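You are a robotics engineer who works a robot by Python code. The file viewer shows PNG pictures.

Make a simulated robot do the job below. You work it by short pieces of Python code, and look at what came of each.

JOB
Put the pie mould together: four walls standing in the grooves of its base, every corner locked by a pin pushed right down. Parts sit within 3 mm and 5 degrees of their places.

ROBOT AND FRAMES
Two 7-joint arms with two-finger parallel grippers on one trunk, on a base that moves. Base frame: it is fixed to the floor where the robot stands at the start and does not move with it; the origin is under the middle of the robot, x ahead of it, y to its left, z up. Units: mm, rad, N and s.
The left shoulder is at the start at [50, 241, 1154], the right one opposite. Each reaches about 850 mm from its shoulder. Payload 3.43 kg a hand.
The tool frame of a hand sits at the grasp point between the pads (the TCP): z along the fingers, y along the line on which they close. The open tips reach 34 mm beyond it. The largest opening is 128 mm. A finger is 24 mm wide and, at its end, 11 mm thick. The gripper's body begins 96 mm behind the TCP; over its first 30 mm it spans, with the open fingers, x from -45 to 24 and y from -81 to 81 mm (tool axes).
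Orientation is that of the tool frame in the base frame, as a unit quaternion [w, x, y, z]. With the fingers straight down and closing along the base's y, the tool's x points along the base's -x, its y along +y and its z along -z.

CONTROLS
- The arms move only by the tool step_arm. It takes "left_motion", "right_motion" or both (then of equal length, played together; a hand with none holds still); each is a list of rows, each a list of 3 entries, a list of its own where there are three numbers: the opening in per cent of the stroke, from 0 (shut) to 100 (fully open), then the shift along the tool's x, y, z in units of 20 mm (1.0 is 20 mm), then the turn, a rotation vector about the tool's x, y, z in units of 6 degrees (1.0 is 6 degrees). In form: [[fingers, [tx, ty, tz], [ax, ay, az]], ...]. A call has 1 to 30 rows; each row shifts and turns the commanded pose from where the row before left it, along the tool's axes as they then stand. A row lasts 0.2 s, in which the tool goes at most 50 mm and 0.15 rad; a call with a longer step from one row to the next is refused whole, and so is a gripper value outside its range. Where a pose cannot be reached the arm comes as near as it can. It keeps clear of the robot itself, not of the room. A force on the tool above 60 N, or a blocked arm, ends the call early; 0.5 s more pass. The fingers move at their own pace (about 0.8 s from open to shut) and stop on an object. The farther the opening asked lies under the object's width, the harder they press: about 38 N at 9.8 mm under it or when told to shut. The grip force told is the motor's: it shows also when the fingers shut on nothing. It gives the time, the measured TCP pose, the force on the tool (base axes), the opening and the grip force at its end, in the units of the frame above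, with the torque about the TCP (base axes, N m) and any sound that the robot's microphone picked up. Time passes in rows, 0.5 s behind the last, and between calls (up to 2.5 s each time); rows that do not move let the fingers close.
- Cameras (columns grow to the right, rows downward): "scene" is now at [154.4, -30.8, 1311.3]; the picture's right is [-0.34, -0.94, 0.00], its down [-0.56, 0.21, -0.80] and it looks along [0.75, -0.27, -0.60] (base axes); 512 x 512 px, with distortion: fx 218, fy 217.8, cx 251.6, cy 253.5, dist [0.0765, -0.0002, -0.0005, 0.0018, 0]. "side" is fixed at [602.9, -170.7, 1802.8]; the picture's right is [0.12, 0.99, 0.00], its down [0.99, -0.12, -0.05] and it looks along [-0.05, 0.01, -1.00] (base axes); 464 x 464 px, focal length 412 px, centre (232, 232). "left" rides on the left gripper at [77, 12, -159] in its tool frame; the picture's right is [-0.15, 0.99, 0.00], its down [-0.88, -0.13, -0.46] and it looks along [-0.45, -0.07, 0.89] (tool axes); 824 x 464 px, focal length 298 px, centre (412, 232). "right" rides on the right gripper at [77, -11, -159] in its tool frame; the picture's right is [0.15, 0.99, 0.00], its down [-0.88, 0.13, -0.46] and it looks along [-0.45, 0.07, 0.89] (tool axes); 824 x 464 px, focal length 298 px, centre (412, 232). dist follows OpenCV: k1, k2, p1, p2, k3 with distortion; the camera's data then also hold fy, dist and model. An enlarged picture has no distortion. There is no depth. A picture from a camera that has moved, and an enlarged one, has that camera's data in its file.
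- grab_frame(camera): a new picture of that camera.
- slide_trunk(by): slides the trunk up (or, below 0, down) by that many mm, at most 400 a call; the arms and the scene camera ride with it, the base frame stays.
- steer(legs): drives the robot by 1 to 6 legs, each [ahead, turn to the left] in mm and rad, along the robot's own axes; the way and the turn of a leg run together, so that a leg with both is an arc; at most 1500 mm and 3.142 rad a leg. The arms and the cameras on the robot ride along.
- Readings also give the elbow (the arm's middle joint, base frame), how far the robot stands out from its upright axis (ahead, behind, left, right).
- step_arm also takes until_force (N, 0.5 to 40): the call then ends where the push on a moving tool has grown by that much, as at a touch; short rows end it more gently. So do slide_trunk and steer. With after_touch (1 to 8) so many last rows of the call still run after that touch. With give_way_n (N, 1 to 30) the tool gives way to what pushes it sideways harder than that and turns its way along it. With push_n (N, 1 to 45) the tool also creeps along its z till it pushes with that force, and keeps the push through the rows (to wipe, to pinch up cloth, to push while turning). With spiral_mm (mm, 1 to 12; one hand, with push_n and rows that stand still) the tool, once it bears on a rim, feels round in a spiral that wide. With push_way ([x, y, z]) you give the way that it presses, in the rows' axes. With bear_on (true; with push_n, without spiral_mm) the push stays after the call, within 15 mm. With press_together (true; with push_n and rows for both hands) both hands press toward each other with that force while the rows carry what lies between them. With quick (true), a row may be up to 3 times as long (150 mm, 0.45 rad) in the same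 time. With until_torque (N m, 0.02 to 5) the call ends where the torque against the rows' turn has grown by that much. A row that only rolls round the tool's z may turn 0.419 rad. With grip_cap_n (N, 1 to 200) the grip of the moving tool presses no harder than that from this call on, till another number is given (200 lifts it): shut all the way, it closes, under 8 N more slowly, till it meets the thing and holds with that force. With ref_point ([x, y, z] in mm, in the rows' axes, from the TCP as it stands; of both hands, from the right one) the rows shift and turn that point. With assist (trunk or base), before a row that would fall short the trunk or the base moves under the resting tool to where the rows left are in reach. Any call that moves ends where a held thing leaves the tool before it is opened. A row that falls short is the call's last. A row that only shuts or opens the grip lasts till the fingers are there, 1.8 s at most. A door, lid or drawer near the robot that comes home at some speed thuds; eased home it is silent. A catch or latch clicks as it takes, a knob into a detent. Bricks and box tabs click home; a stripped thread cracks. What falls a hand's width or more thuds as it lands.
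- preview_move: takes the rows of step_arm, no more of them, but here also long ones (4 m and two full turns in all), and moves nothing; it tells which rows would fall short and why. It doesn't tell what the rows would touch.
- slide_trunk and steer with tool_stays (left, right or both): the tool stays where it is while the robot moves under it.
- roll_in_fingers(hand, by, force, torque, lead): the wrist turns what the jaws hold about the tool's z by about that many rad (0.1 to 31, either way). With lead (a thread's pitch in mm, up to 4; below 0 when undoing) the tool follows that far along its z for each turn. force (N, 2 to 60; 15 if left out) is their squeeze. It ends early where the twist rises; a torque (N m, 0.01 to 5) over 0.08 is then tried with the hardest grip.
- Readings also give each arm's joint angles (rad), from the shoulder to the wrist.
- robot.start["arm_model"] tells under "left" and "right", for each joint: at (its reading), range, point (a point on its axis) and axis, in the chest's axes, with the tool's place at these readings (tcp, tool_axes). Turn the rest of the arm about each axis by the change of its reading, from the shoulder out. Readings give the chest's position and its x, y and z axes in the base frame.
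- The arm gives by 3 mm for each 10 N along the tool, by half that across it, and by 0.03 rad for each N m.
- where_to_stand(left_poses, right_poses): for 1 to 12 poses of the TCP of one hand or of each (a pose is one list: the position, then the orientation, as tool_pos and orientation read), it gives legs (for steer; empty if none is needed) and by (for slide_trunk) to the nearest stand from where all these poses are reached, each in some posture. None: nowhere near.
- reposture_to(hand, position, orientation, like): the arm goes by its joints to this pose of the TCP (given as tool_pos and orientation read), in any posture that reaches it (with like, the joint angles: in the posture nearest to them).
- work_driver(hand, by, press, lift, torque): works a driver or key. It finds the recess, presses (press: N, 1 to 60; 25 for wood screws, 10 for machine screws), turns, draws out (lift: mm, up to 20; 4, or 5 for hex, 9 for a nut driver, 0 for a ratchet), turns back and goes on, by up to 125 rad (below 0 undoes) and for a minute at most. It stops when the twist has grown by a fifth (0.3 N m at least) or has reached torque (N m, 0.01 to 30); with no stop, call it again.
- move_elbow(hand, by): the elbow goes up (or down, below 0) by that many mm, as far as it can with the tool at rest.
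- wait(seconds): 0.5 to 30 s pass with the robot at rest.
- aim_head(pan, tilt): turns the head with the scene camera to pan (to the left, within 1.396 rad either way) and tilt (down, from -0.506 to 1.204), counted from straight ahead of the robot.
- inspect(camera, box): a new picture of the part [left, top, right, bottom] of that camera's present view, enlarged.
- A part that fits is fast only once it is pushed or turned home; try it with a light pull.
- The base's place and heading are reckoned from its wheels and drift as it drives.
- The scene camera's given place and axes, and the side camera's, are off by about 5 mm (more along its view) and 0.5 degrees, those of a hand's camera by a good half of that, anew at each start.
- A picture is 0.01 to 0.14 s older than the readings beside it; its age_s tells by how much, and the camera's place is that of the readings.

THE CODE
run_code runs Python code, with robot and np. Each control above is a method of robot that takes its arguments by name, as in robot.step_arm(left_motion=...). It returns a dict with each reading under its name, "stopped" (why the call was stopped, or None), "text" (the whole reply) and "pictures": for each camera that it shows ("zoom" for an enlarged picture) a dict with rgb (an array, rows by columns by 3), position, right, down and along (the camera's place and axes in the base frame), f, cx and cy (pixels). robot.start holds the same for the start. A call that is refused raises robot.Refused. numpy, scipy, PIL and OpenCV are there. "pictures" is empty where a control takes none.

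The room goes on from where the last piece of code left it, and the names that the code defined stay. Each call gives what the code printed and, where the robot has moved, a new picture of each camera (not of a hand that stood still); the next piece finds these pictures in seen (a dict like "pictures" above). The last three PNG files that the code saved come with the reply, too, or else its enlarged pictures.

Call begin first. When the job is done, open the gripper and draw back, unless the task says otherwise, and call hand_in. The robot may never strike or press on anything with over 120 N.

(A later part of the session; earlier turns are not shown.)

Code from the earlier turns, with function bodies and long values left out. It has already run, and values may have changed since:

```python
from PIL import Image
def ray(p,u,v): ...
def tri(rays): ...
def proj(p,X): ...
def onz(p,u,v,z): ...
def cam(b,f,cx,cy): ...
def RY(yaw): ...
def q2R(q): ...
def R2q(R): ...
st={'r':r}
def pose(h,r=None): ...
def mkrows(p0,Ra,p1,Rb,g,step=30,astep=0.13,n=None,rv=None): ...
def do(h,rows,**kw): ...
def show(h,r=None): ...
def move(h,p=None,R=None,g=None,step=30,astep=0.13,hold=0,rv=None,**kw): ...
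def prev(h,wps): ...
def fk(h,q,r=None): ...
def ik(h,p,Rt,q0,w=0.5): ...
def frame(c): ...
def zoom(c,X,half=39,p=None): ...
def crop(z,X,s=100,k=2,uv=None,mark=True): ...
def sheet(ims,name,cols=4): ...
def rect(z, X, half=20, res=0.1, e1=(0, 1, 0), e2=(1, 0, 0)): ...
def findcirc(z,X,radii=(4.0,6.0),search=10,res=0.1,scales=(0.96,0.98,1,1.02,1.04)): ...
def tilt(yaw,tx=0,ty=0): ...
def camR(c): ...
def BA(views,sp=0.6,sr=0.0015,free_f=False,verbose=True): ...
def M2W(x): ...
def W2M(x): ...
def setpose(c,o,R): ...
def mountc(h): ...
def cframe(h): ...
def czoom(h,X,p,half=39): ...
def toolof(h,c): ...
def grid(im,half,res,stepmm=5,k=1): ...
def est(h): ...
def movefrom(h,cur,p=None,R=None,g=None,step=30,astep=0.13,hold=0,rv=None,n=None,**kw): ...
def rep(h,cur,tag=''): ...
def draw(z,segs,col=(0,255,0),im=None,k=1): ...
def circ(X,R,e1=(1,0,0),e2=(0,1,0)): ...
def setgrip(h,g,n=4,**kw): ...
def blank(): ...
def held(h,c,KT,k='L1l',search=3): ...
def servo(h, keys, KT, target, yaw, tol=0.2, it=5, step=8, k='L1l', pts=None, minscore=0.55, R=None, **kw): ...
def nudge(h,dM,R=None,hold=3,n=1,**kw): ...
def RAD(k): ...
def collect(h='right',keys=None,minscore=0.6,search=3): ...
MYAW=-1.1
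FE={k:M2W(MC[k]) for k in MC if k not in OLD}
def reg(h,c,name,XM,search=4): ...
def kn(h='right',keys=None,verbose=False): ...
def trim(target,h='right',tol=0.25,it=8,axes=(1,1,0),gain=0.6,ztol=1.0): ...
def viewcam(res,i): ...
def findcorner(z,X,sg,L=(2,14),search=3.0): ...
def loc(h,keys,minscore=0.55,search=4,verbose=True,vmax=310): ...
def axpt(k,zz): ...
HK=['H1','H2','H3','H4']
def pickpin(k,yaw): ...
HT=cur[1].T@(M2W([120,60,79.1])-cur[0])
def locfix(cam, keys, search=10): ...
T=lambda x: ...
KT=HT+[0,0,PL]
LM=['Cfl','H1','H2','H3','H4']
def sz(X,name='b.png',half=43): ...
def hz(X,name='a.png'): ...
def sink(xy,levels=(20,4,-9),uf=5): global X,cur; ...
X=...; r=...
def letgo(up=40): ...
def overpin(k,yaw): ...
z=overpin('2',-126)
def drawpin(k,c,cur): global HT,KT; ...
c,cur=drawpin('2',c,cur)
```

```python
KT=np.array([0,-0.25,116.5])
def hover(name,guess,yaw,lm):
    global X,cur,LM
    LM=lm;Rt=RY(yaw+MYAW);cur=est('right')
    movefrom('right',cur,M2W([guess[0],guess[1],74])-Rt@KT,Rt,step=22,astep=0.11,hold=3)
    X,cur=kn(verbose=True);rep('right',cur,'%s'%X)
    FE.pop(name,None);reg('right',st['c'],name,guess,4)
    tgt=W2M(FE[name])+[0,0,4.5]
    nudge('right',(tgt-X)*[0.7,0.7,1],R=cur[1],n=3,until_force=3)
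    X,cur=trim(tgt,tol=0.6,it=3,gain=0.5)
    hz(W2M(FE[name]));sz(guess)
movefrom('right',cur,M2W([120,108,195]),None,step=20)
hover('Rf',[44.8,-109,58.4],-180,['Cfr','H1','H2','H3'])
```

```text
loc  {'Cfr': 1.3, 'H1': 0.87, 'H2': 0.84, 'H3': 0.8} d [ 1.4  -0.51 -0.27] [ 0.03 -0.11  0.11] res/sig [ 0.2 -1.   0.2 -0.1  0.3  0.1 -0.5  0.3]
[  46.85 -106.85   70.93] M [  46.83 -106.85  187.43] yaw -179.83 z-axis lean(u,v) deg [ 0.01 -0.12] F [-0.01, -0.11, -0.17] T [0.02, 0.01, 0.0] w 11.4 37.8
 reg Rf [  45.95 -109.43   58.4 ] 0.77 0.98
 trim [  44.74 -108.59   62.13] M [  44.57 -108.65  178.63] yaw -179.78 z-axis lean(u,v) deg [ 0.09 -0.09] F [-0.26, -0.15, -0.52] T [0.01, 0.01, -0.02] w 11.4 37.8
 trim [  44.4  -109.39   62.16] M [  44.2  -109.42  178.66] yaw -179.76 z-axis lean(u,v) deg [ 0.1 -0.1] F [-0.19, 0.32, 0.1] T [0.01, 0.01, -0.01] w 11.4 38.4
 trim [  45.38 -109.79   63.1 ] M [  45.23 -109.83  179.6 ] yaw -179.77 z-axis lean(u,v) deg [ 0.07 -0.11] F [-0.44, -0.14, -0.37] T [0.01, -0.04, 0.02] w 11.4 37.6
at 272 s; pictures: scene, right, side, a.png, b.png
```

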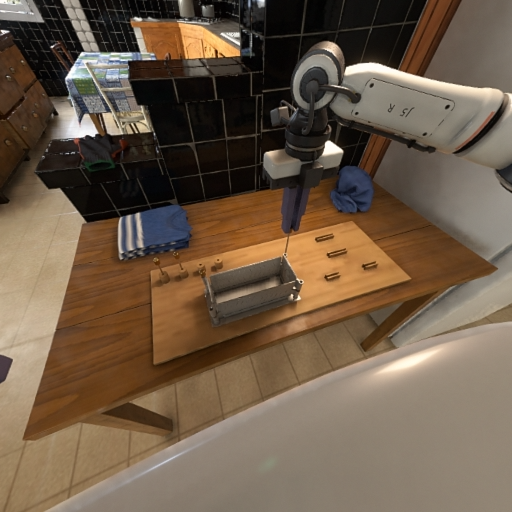

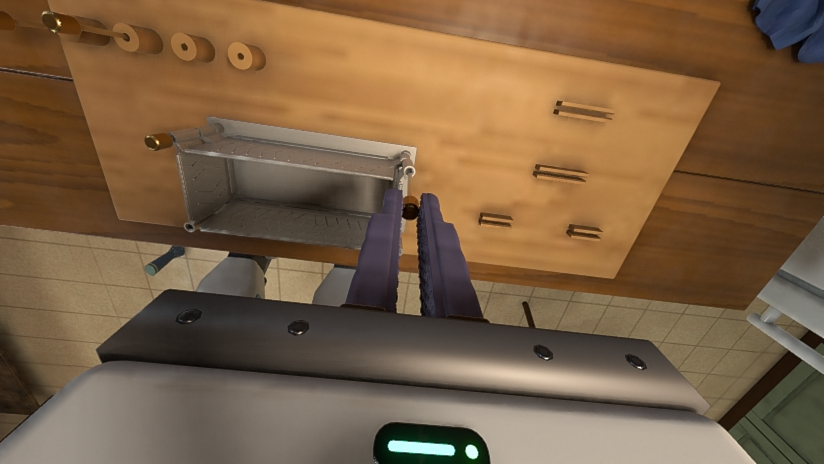

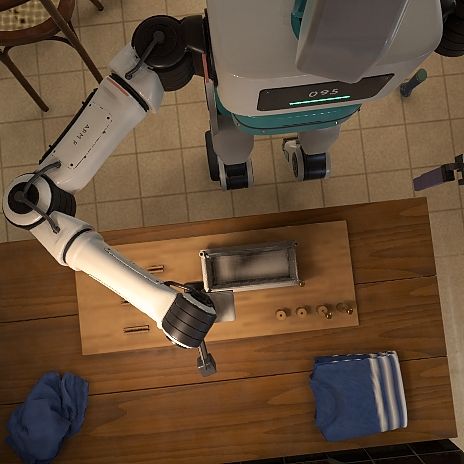

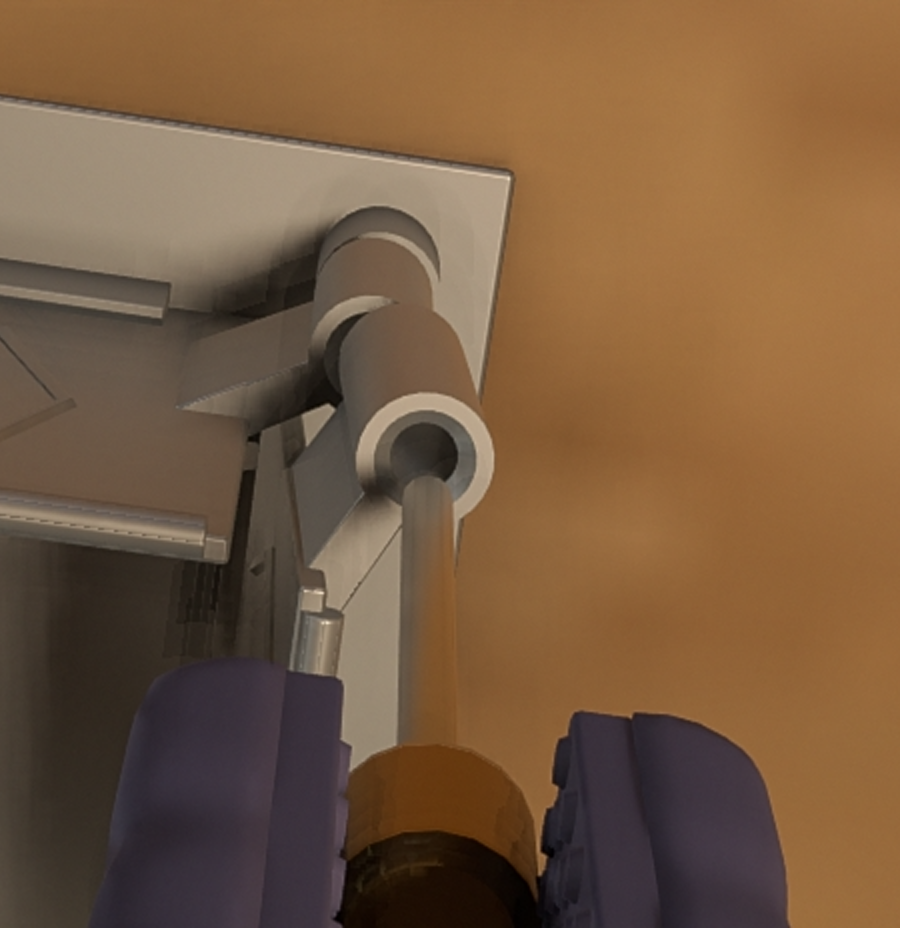

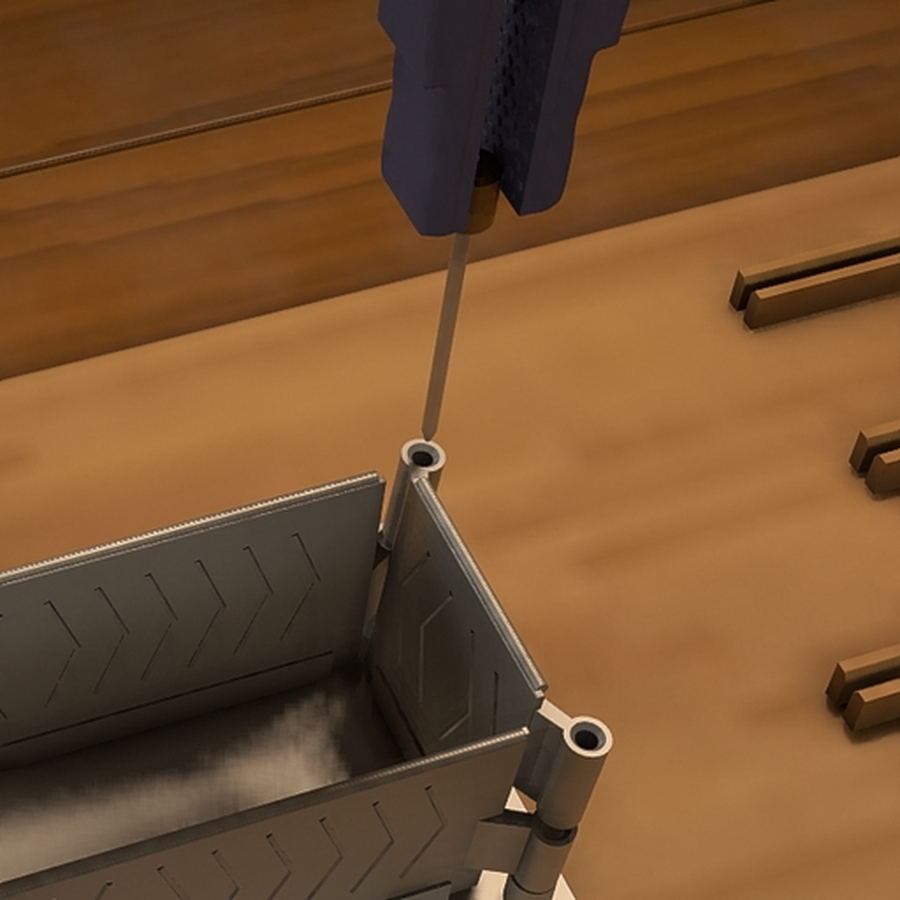

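```python
def enter(xy,dxy=(0,0)):
    global X,cur
    r=nudge('right',[dxy[0],dxy[1],47-X[2]],R=cur[1],n=10,hold=2,until_force=3)
    X,cur=kn();rep('right',cur,'%s'%X)
    if r['stopped']:return False
    t=np.array([xy[0],xy[1],42])
    r=nudge('right',(t-X)*[0.8,0.9,1],R=cur[1],n=5,hold=2,until_force=3)
    X,cur=trim(t,tol=0.6,it=3,gain=0.5)
    return not r['stopped']
ok=enter((45.3,-105),(0.2,0.4)) and sink((45.2,-105))
print(ok);hz([45,-105,50]);sz([45,-105,60])
```

```text
[  45.7  -110.15   47.44] M [  45.57 -110.29  163.94] yaw -179.77 z-axis lean(u,v) deg [ 0.07 -0.05] F [0.03, -0.03, -0.2] T [-0.01, 0.01, -0.01] w 11.4 38.0
 trim [  45.04 -105.61   42.25] M [  44.9  -105.67  158.75] yaw -179.76 z-axis lean(u,v) deg [ 0.07 -0.09] F [-0.09, 0.0, -0.76] T [-0.05, -0.01, 0.02] w 11.4 37.5
 trim [  45.35 -104.64   42.12] M [  45.23 -104.7   158.62] yaw -179.78 z-axis lean(u,v) deg [ 0.06 -0.1 ] F [-0.33, 0.09, -0.25] T [-0.03, -0.01, -0.03] w 11.4 37.6
[  45.04 -105.5    19.86] M [  44.88 -105.64  136.36] yaw -179.76 z-axis lean(u,v) deg [ 0.08 -0.05] F [0.06, -0.11, -0.25] T [0.02, -0.02, -0.01] w 11.4 37.7
[  45.1  -105.2     3.81] M [  44.96 -105.32  120.31] yaw -179.76 z-axis lean(u,v) deg [ 0.07 -0.06] F [-0.44, -0.09, 0.07] T [-0.03, 0.0, 0.03] w 11.4 38.1
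[  45.36 -105.1   -10.27] M [  45.19 -105.18  106.23] yaw -179.76 z-axis lean(u,v) deg [ 0.08 -0.08] F [0.22, 0.38, -0.23] T [0.02, -0.04, -0.01] w 11.4 38.2
True
at 286 s; pictures: scene, right, side, a.png, b.png
```

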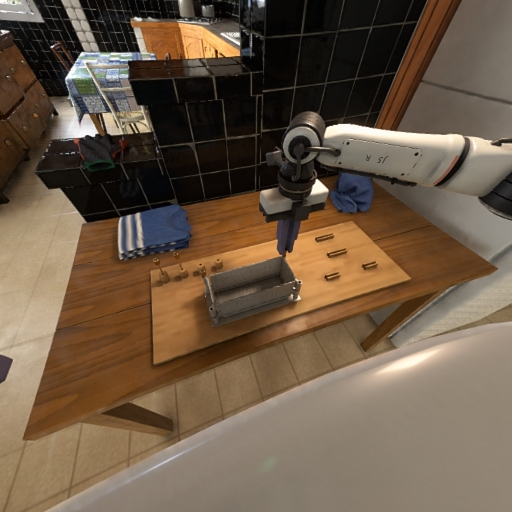

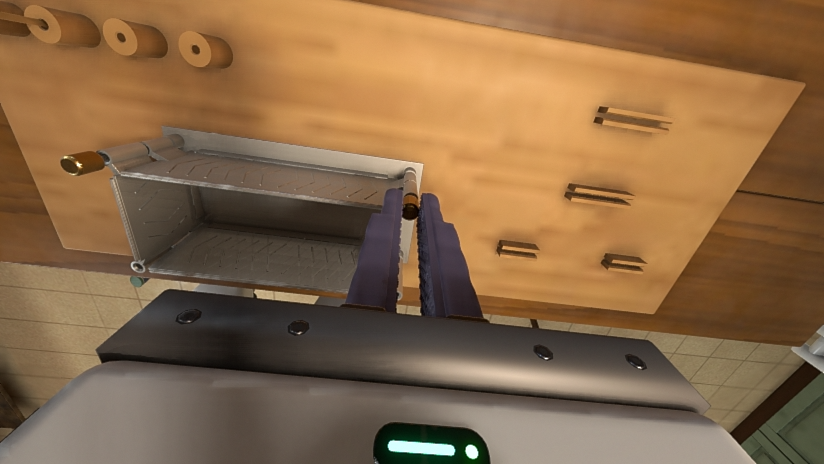

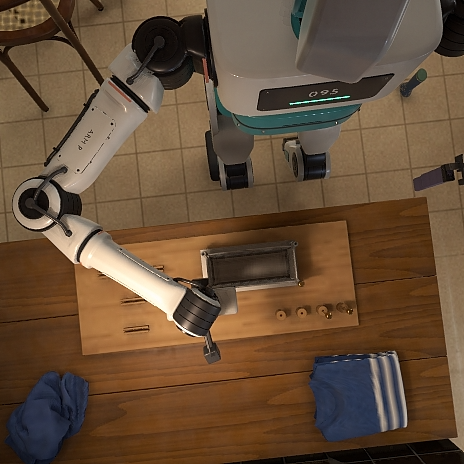

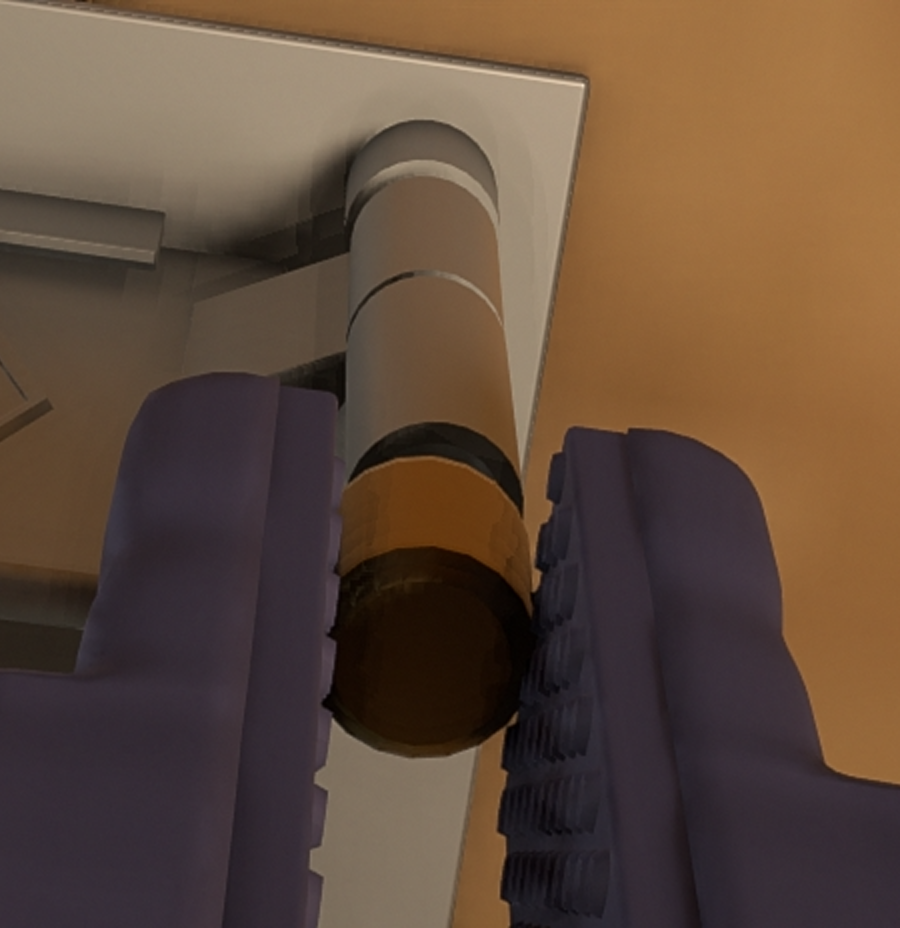

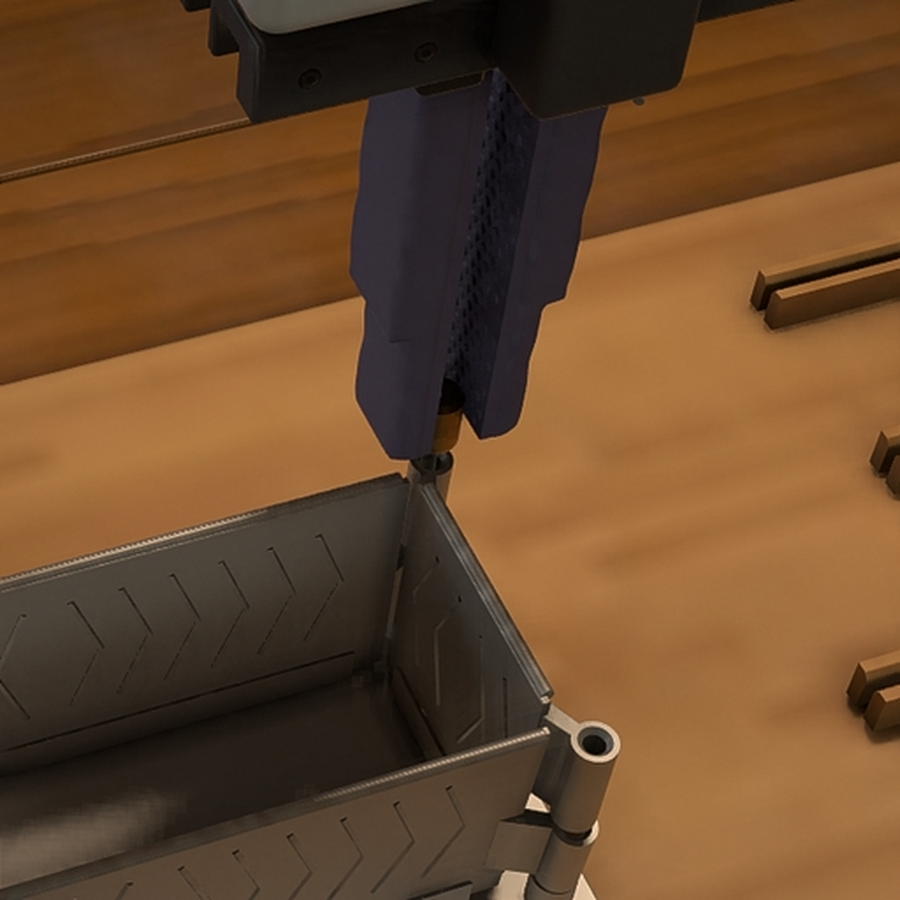

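```python
def seat():
    global X,cur
    r=nudge('right',[0,0,-11],R=cur[1],n=14,hold=0,until_force=12)
    X,cur=kn();rep('right',cur,'seat %s'%X)
    return r['stopped'] and X[2]<-11.5
if seat():
    letgo(55)
    cur=est('right');movefrom('right',cur,M2W([110,60,155]),-120+MYAW,step=28)
    z=overpin('3',-78);Image.fromarray(z['rgb']).save('a.png');sz([45,-105,60])
```

```text
STOPPED stopped in row 14 (right hand): the force on the tool changed by as much as was asked; the commanded pose now lies on the row's line, as far along as the tool got
seat [  46.33 -104.67  -12.64] M [  46.07 -104.72  103.86] yaw -179.77 z-axis lean(u,v) deg [ 0.13 -0.1 ] F [0.8, 0.2, 0.1] T [0.01, -0.01, -0.03] w 11.4 37.9
 loc  {'H2': 0.83, 'H3': 0.76} d [ 1.41  0.77 -0.49] [ 0.04 -0.05  0.08] res/sig [ 1.1 -0.1 -0.8  0. ]
 M [118.45 161.76 134.82] yaw -78.30 z-axis lean(u,v) deg [0.09 0.24] F [0.06, 0.27, -0.27] T [0.0, 0.03, 0.01] w 28.8 0.1
[1.559, -0.026, -1.459, 0.955, -1.644, 1.653, -0.777]
head [122.59 160.16  79.23] 0.9282503724098206 best yaw -88.82252324844453
at 296 s; pictures: scene, right, side, a.png, b.png
```

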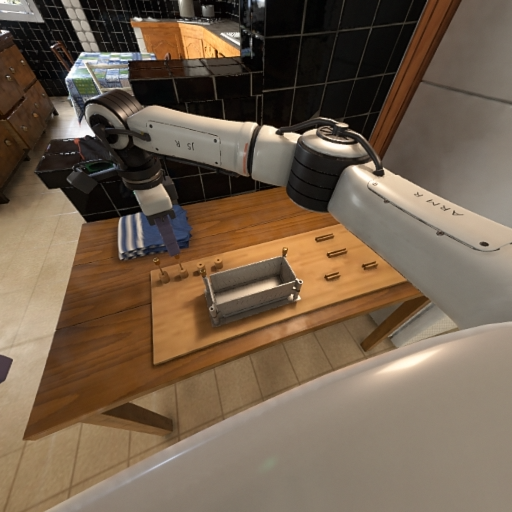

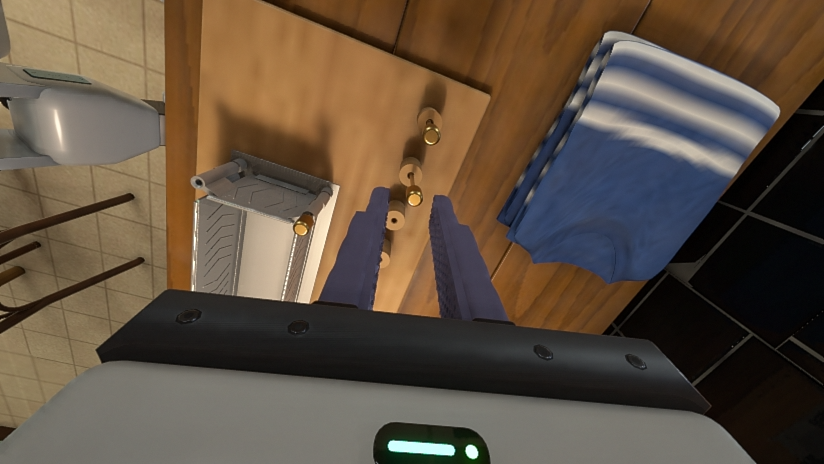

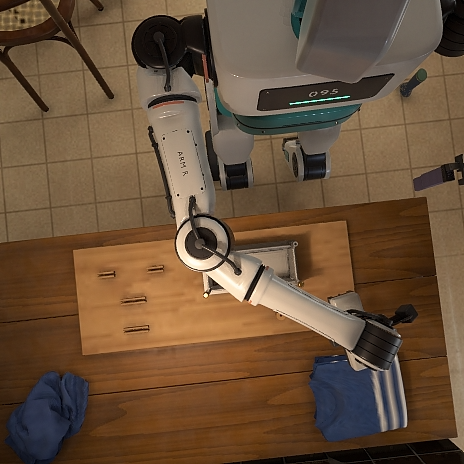

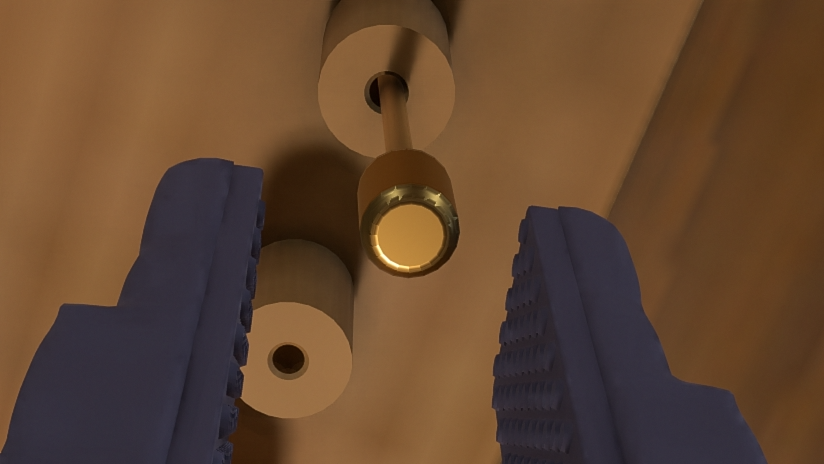

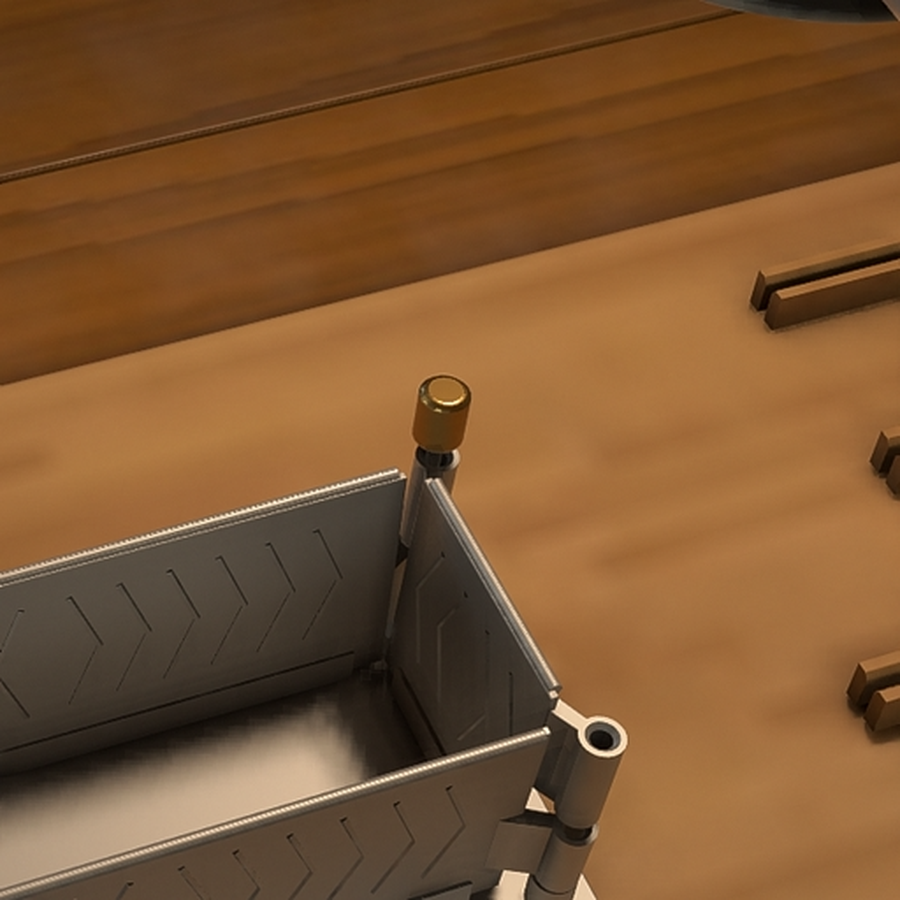

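```python
c,cur=pickpin('3',-86)
c,cur=drawpin('3',c,cur)
```

```text
M [121.   159.56 103.  ] yaw -85.54 z-axis lean(u,v) deg [0.05 0.2 ] F [-0.14, 0.1, 0.02] T [0.0, 0.02, -0.01] w 28.8 0.0
 M [121.06 159.46 103.15] yaw -85.53 z-axis lean(u,v) deg [0.05 0.2 ] F [0.13, 0.18, -0.2] T [-0.01, 0.0, 0.01] w 28.8 0.0
 M [119.96 160.08 101.82] yaw -85.51 z-axis lean(u,v) deg [0.11 0.21] F [-0.27, -0.06, 0.18] T [-0.03, 0.02, 0.0] w 28.8 0.0
 loc  {'H3': 0.72} d [1.1  0.05 0.05] [ 0.   -0.03  0.  ] res/sig [0.2 0. ]
 M [120.08 160.14 102.28] yaw -86.16 z-axis lean(u,v) deg [0.  0.2] F [-0.23, 0.02, -0.02] T [0.03, 0.01, -0.02] w 11.2 37.8
head/tip in tool (nominal) [-0.11 -0.13 23.18] [ -0.45  -0.15 116.68]
right t 304.2 p [770.4  23.1 955.3] yaw/ty/tx [-87.25   0.09   0.24] F [0.5, 0.1, -0.3] T [-0.02, 0.0, 0.01] w 11.6 gf 38.0
 loc  {'H3': 0.9} d [ 1.38  1.09 -0.21] [ 0.05 -0.06 -0.  ] res/sig [ 0.3 -0.2]
 M [120.39 159.62 146.83] yaw -86.11 z-axis lean(u,v) deg [0.03 0.2 ] F [-0.18, 0.11, -0.05] T [-0.02, 0.0, 0.01] w 11.6 38.0
at 304 s; pictures: scene, right, side, a.png
```

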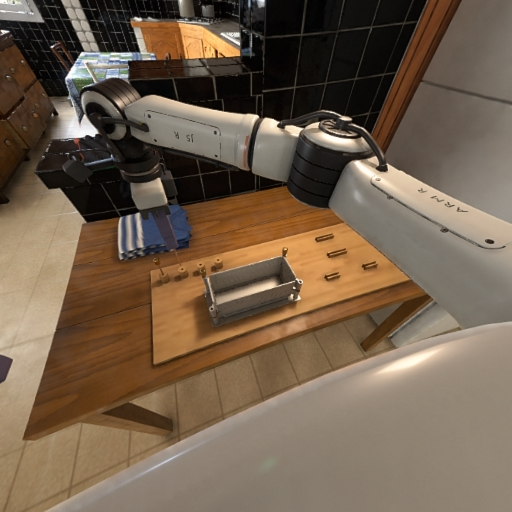

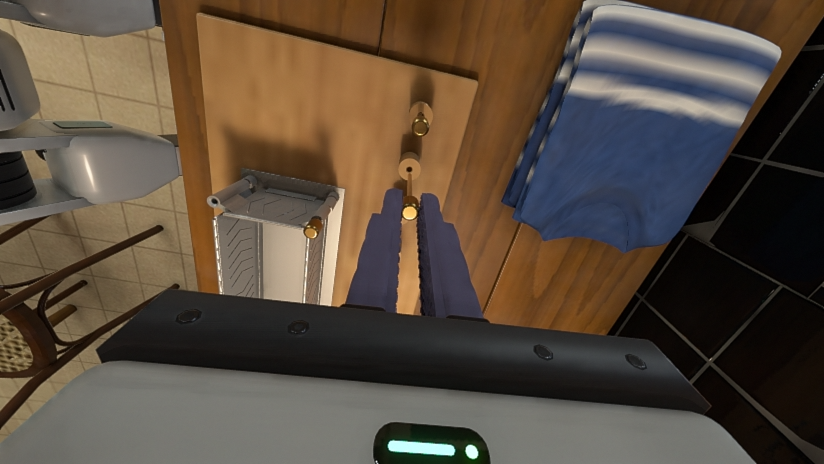

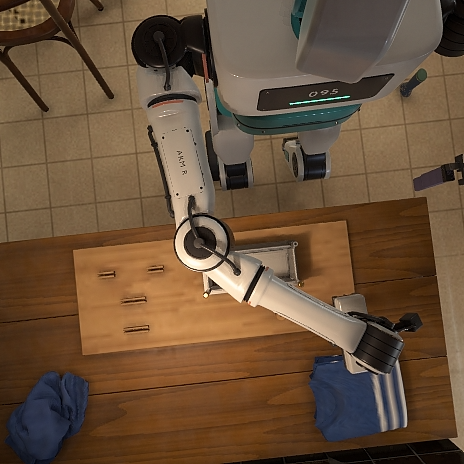

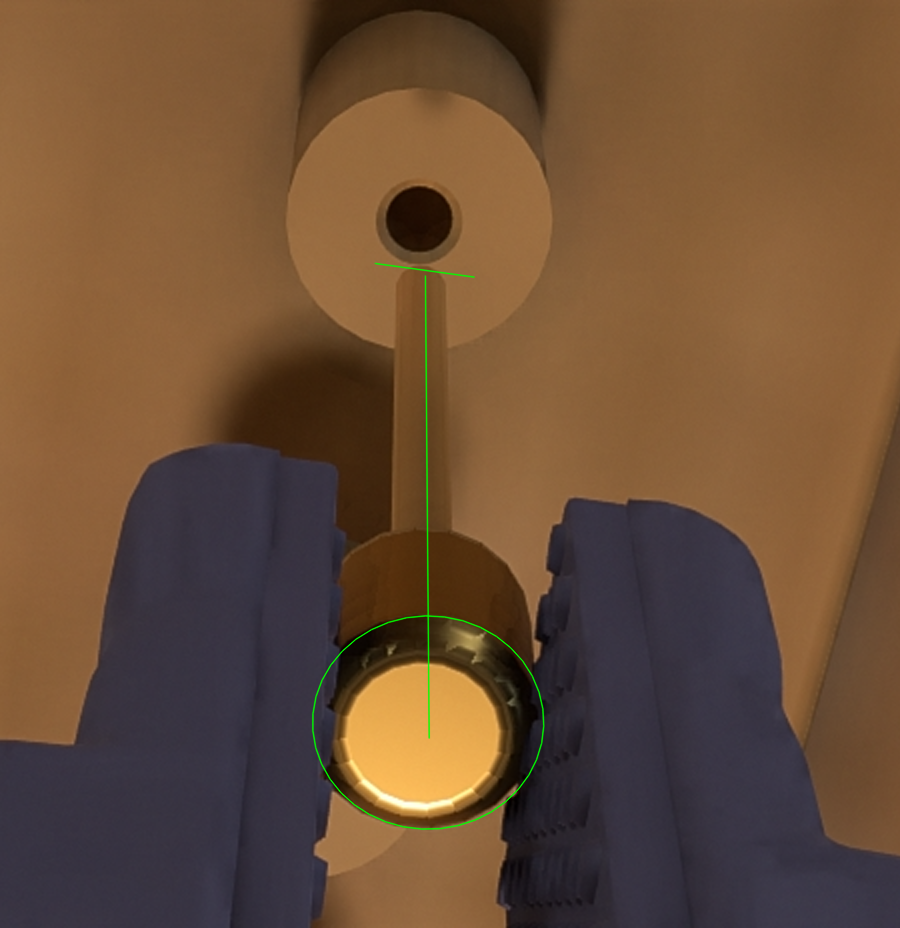

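```python
KT=np.array([-0.1,-0.35,116.7])
movefrom('right',cur,M2W([100,160,200]),None,step=20)
cur=est('right');movefrom('right',cur,M2W([-10,160,200]),-30+MYAW,step=20,astep=0.11)
hover('Ln',[-44.8,107.5,58.2],0,['Cnl','H1','H2','H3','H4'])
```

```text
loc  {'Cnl': 2.31} d [-0.23  0.99  0.01] [ 0.06  0.02 -0.  ] res/sig [ 0.4 -0. ]
[-43.31 107.53  73.31] M [-43.38 108.47 190.01] yaw -0.12 z-axis lean(u,v) deg [-0.01 -0.29] F [-0.16, -0.03, -0.36] T [0.02, 0.01, 0.0] w 11.6 38.2
 reg Ln [-45.19 106.92  58.2 ] 0.75 0.98
 trim [-45.53 106.84  64.55] M [-45.91 107.96 181.25] yaw -0.14 z-axis lean(u,v) deg [ 0.14 -0.38] F [-0.02, -0.09, -0.52] T [0.02, -0.02, 0.0] w 11.6 38.2
at 311 s; pictures: scene, right, side, a.png, b.png
```

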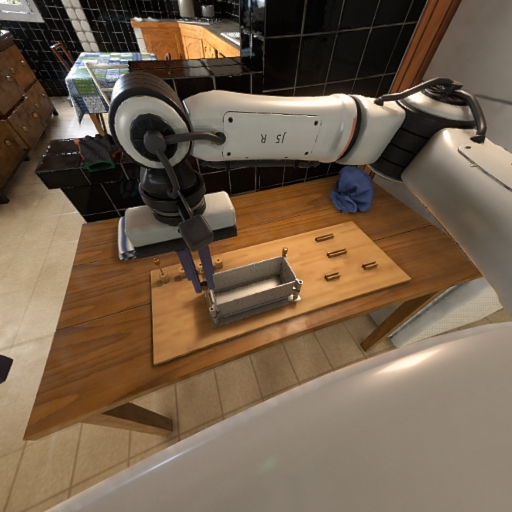

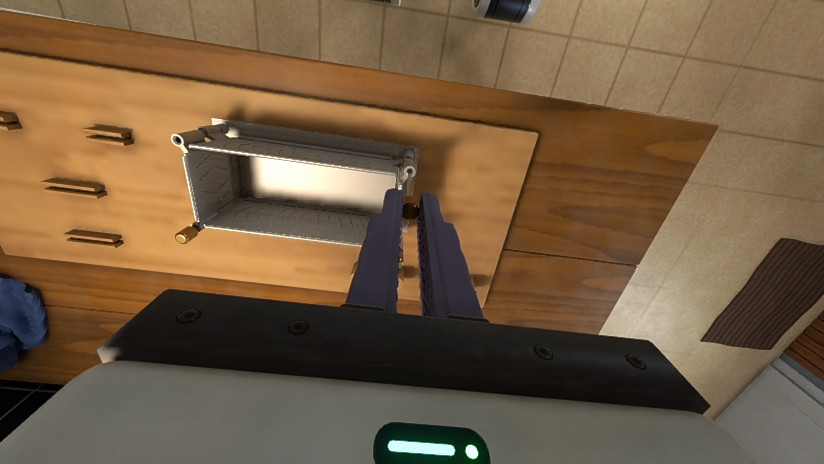

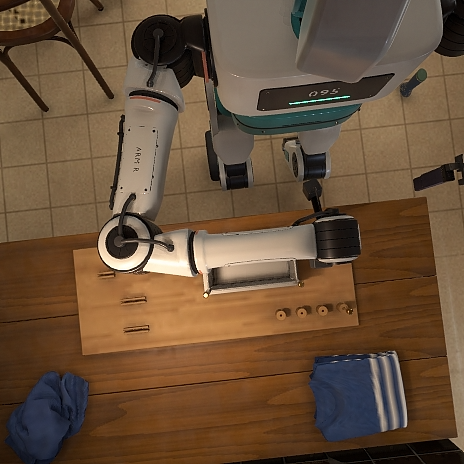

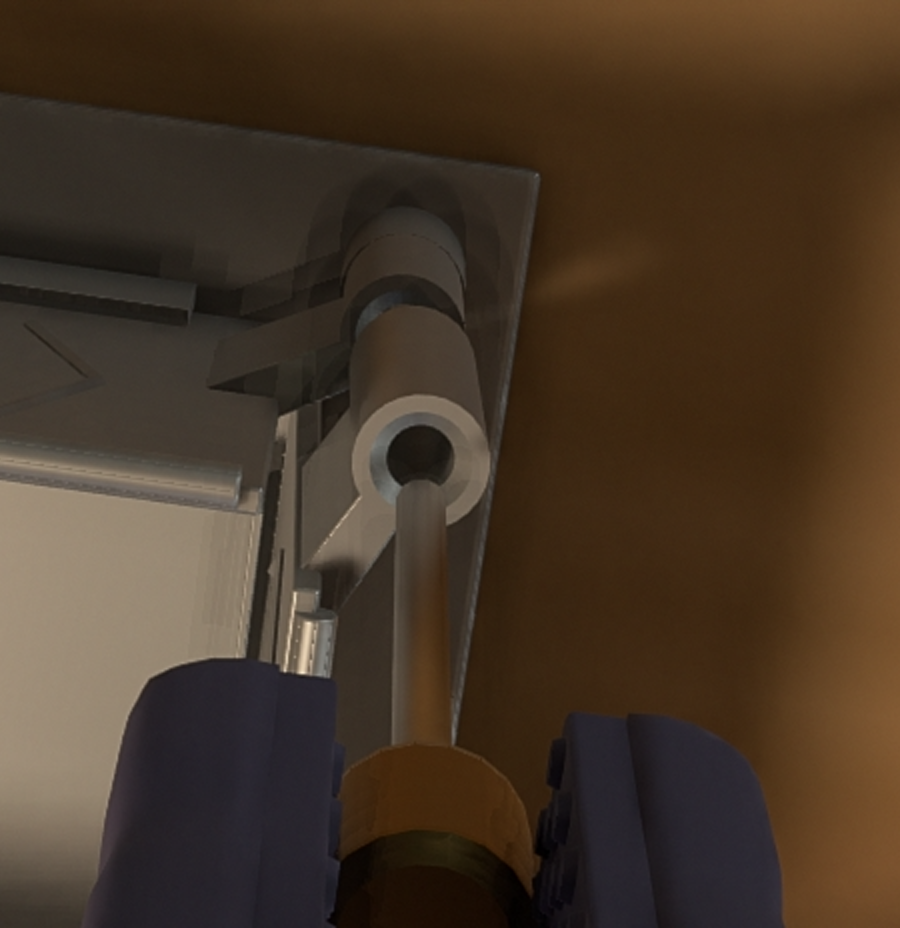

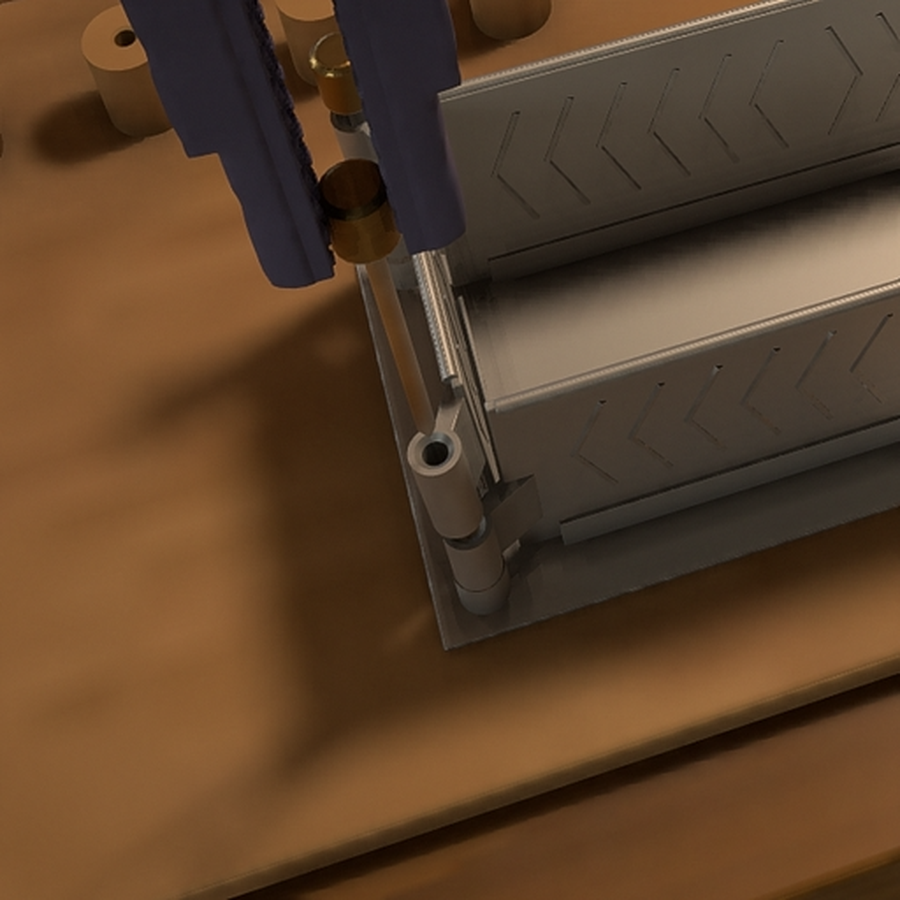

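```python
ok=enter((-45.9,105.2)) and sink((-45.9,105.1),levels=(29,19),uf=3.5)
print(ok);hz([-45,105,50]);sz([-45,105,40])
```

```text
[-45.27 106.94  45.75] M [-45.64 108.04 162.44] yaw -0.14 z-axis lean(u,v) deg [ 0.13 -0.37] F [-0.17, -0.05, 0.01] T [0.0, 0.01, -0.03] w 11.6 37.8
 trim [-46.14 106.17  41.02] M [-46.59 107.21 157.72] yaw -0.15 z-axis lean(u,v) deg [ 0.17 -0.34] F [-0.02, -0.2, -0.39] T [0.0, -0.02, -0.01] w 11.6 38.0
 trim [-46.14 106.24  41.18] M [-46.59 107.28 157.87] yaw -0.15 z-axis lean(u,v) deg [ 0.17 -0.34] F [-0.15, -0.2, -0.56] T [-0.01, 0.01, -0.01] w 11.6 37.7
 trim [-45.33 104.95  39.46] M [-45.68 106.03 156.15] yaw -0.11 z-axis lean(u,v) deg [ 0.12 -0.36] F [0.09, -0.25, -0.51] T [0.0, -0.04, 0.0] w 11.6 37.7
[-45.78 104.95  31.1 ] M [-46.05 106.07 147.8 ] yaw -0.16 z-axis lean(u,v) deg [ 0.08 -0.38] F [0.56, -0.23, -0.12] T [0.02, 0.02, -0.04] w 11.6 37.9
[-44.69 105.32  19.66] M [-44.92 106.42 136.36] yaw -0.12 z-axis lean(u,v) deg [ 0.07 -0.37] F [0.23, 0.2, 0.04] T [0.03, 0.01, 0.05] w 11.6 37.9
True
at 321 s; pictures: scene, right, side, a.png, b.png
```

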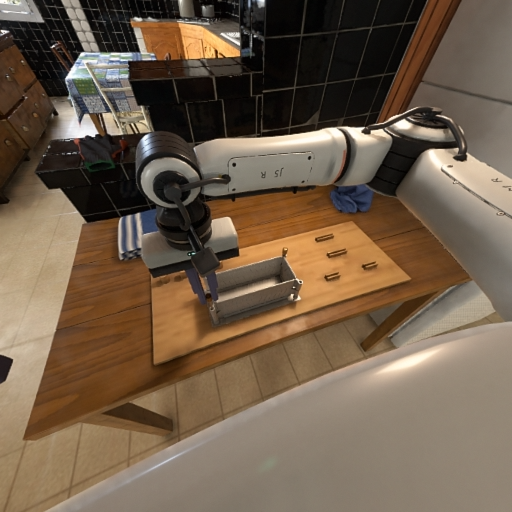

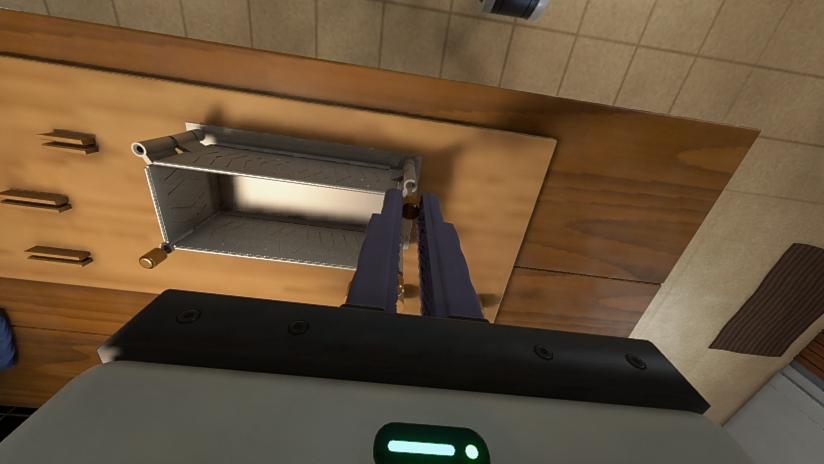

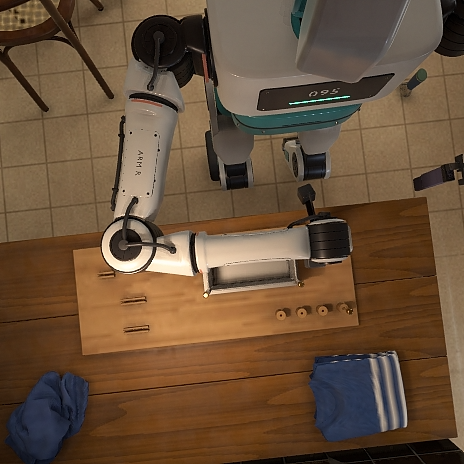

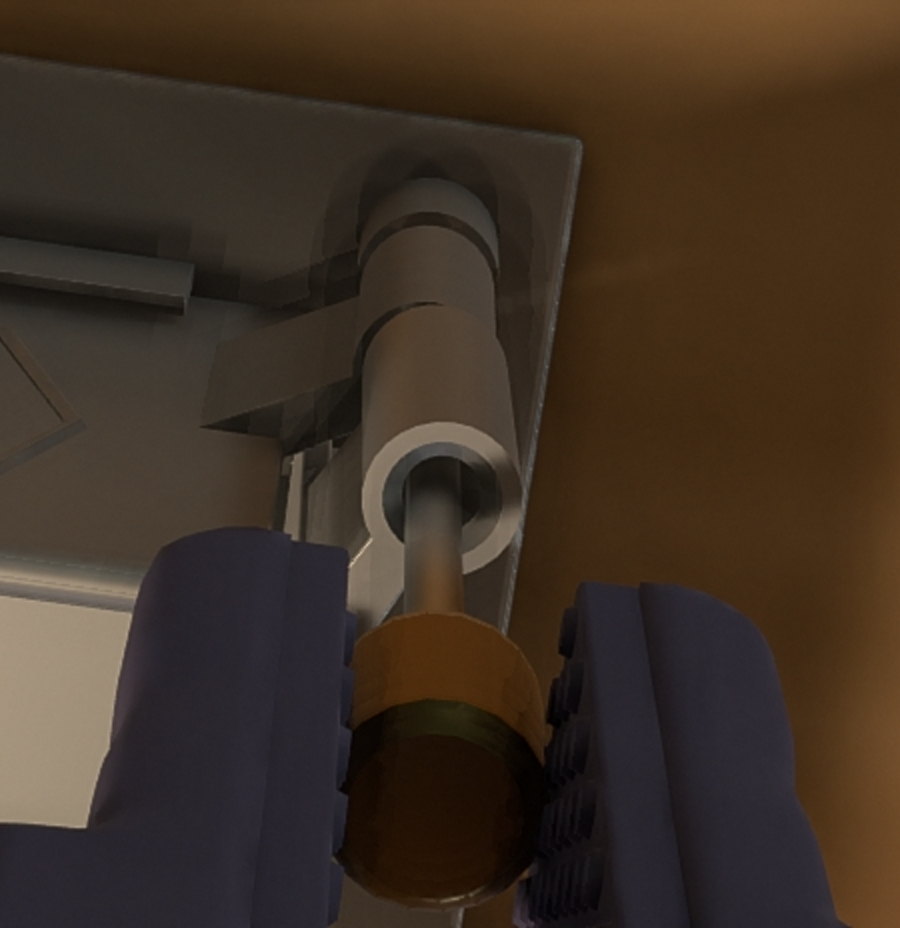

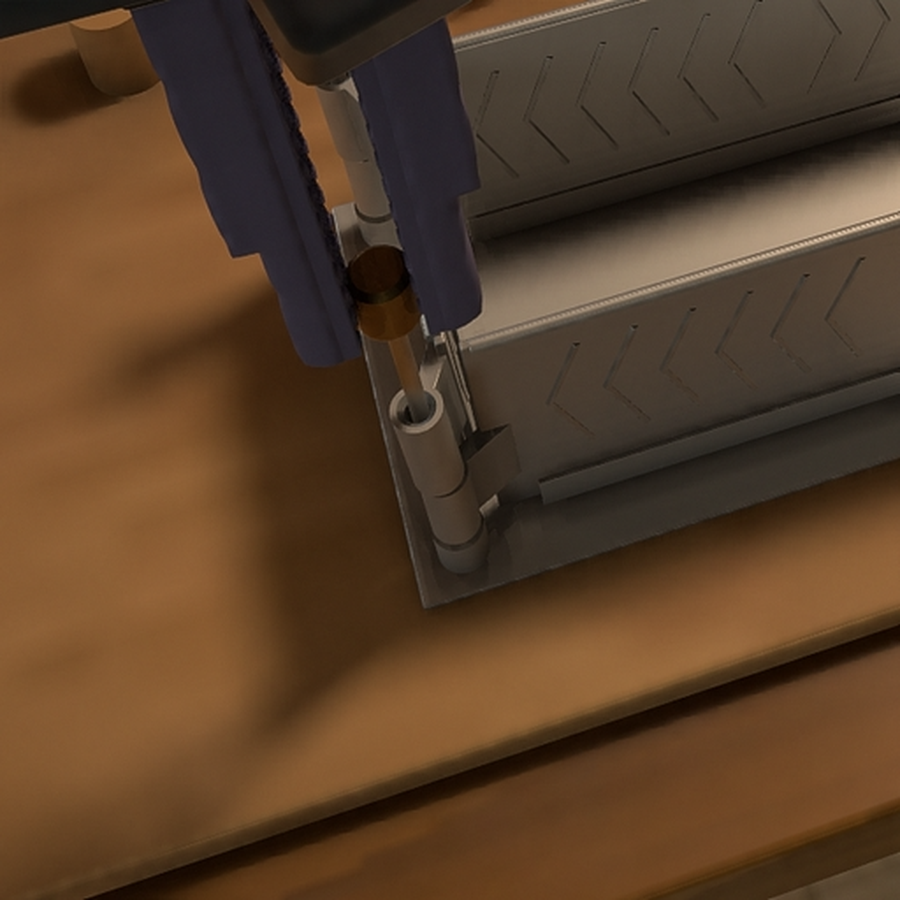

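```python
ok=sink((-45,104.9),levels=(4,-9)) and seat()
print(ok);hz([-45,105,50]);sz([-45,105,40])
```

```text
[-46.16 104.39   2.33] M [-46.43 105.5  119.02] yaw -0.12 z-axis lean(u,v) deg [ 0.08 -0.37] F [-0.2, 0.25, -0.07] T [-0.03, 0.01, -0.04] w 11.6 38.3
[-44.13 104.63  -8.15] M [-45.09 105.17 108.55] yaw -0.14 z-axis lean(u,v) deg [ 0.42 -0.09] F [-0.74, 0.05, -0.05] T [-0.01, 0.08, 0.0] w 11.6 38.0
STOPPED stopped in row 14 (right hand): the force on the tool changed by as much as was asked; the commanded pose now lies on the row's line, as far along as the tool got
seat [-43.74 106.08 -13.35] M [-45.01 106.54 103.34] yaw -0.11 z-axis lean(u,v) deg [ 0.57 -0.06] F [0.0, -0.3, 0.2] T [-0.04, 0.0, 0.0] w 11.6 37.7
True
at 329 s; pictures: scene, right, side, a.png, b.png
```

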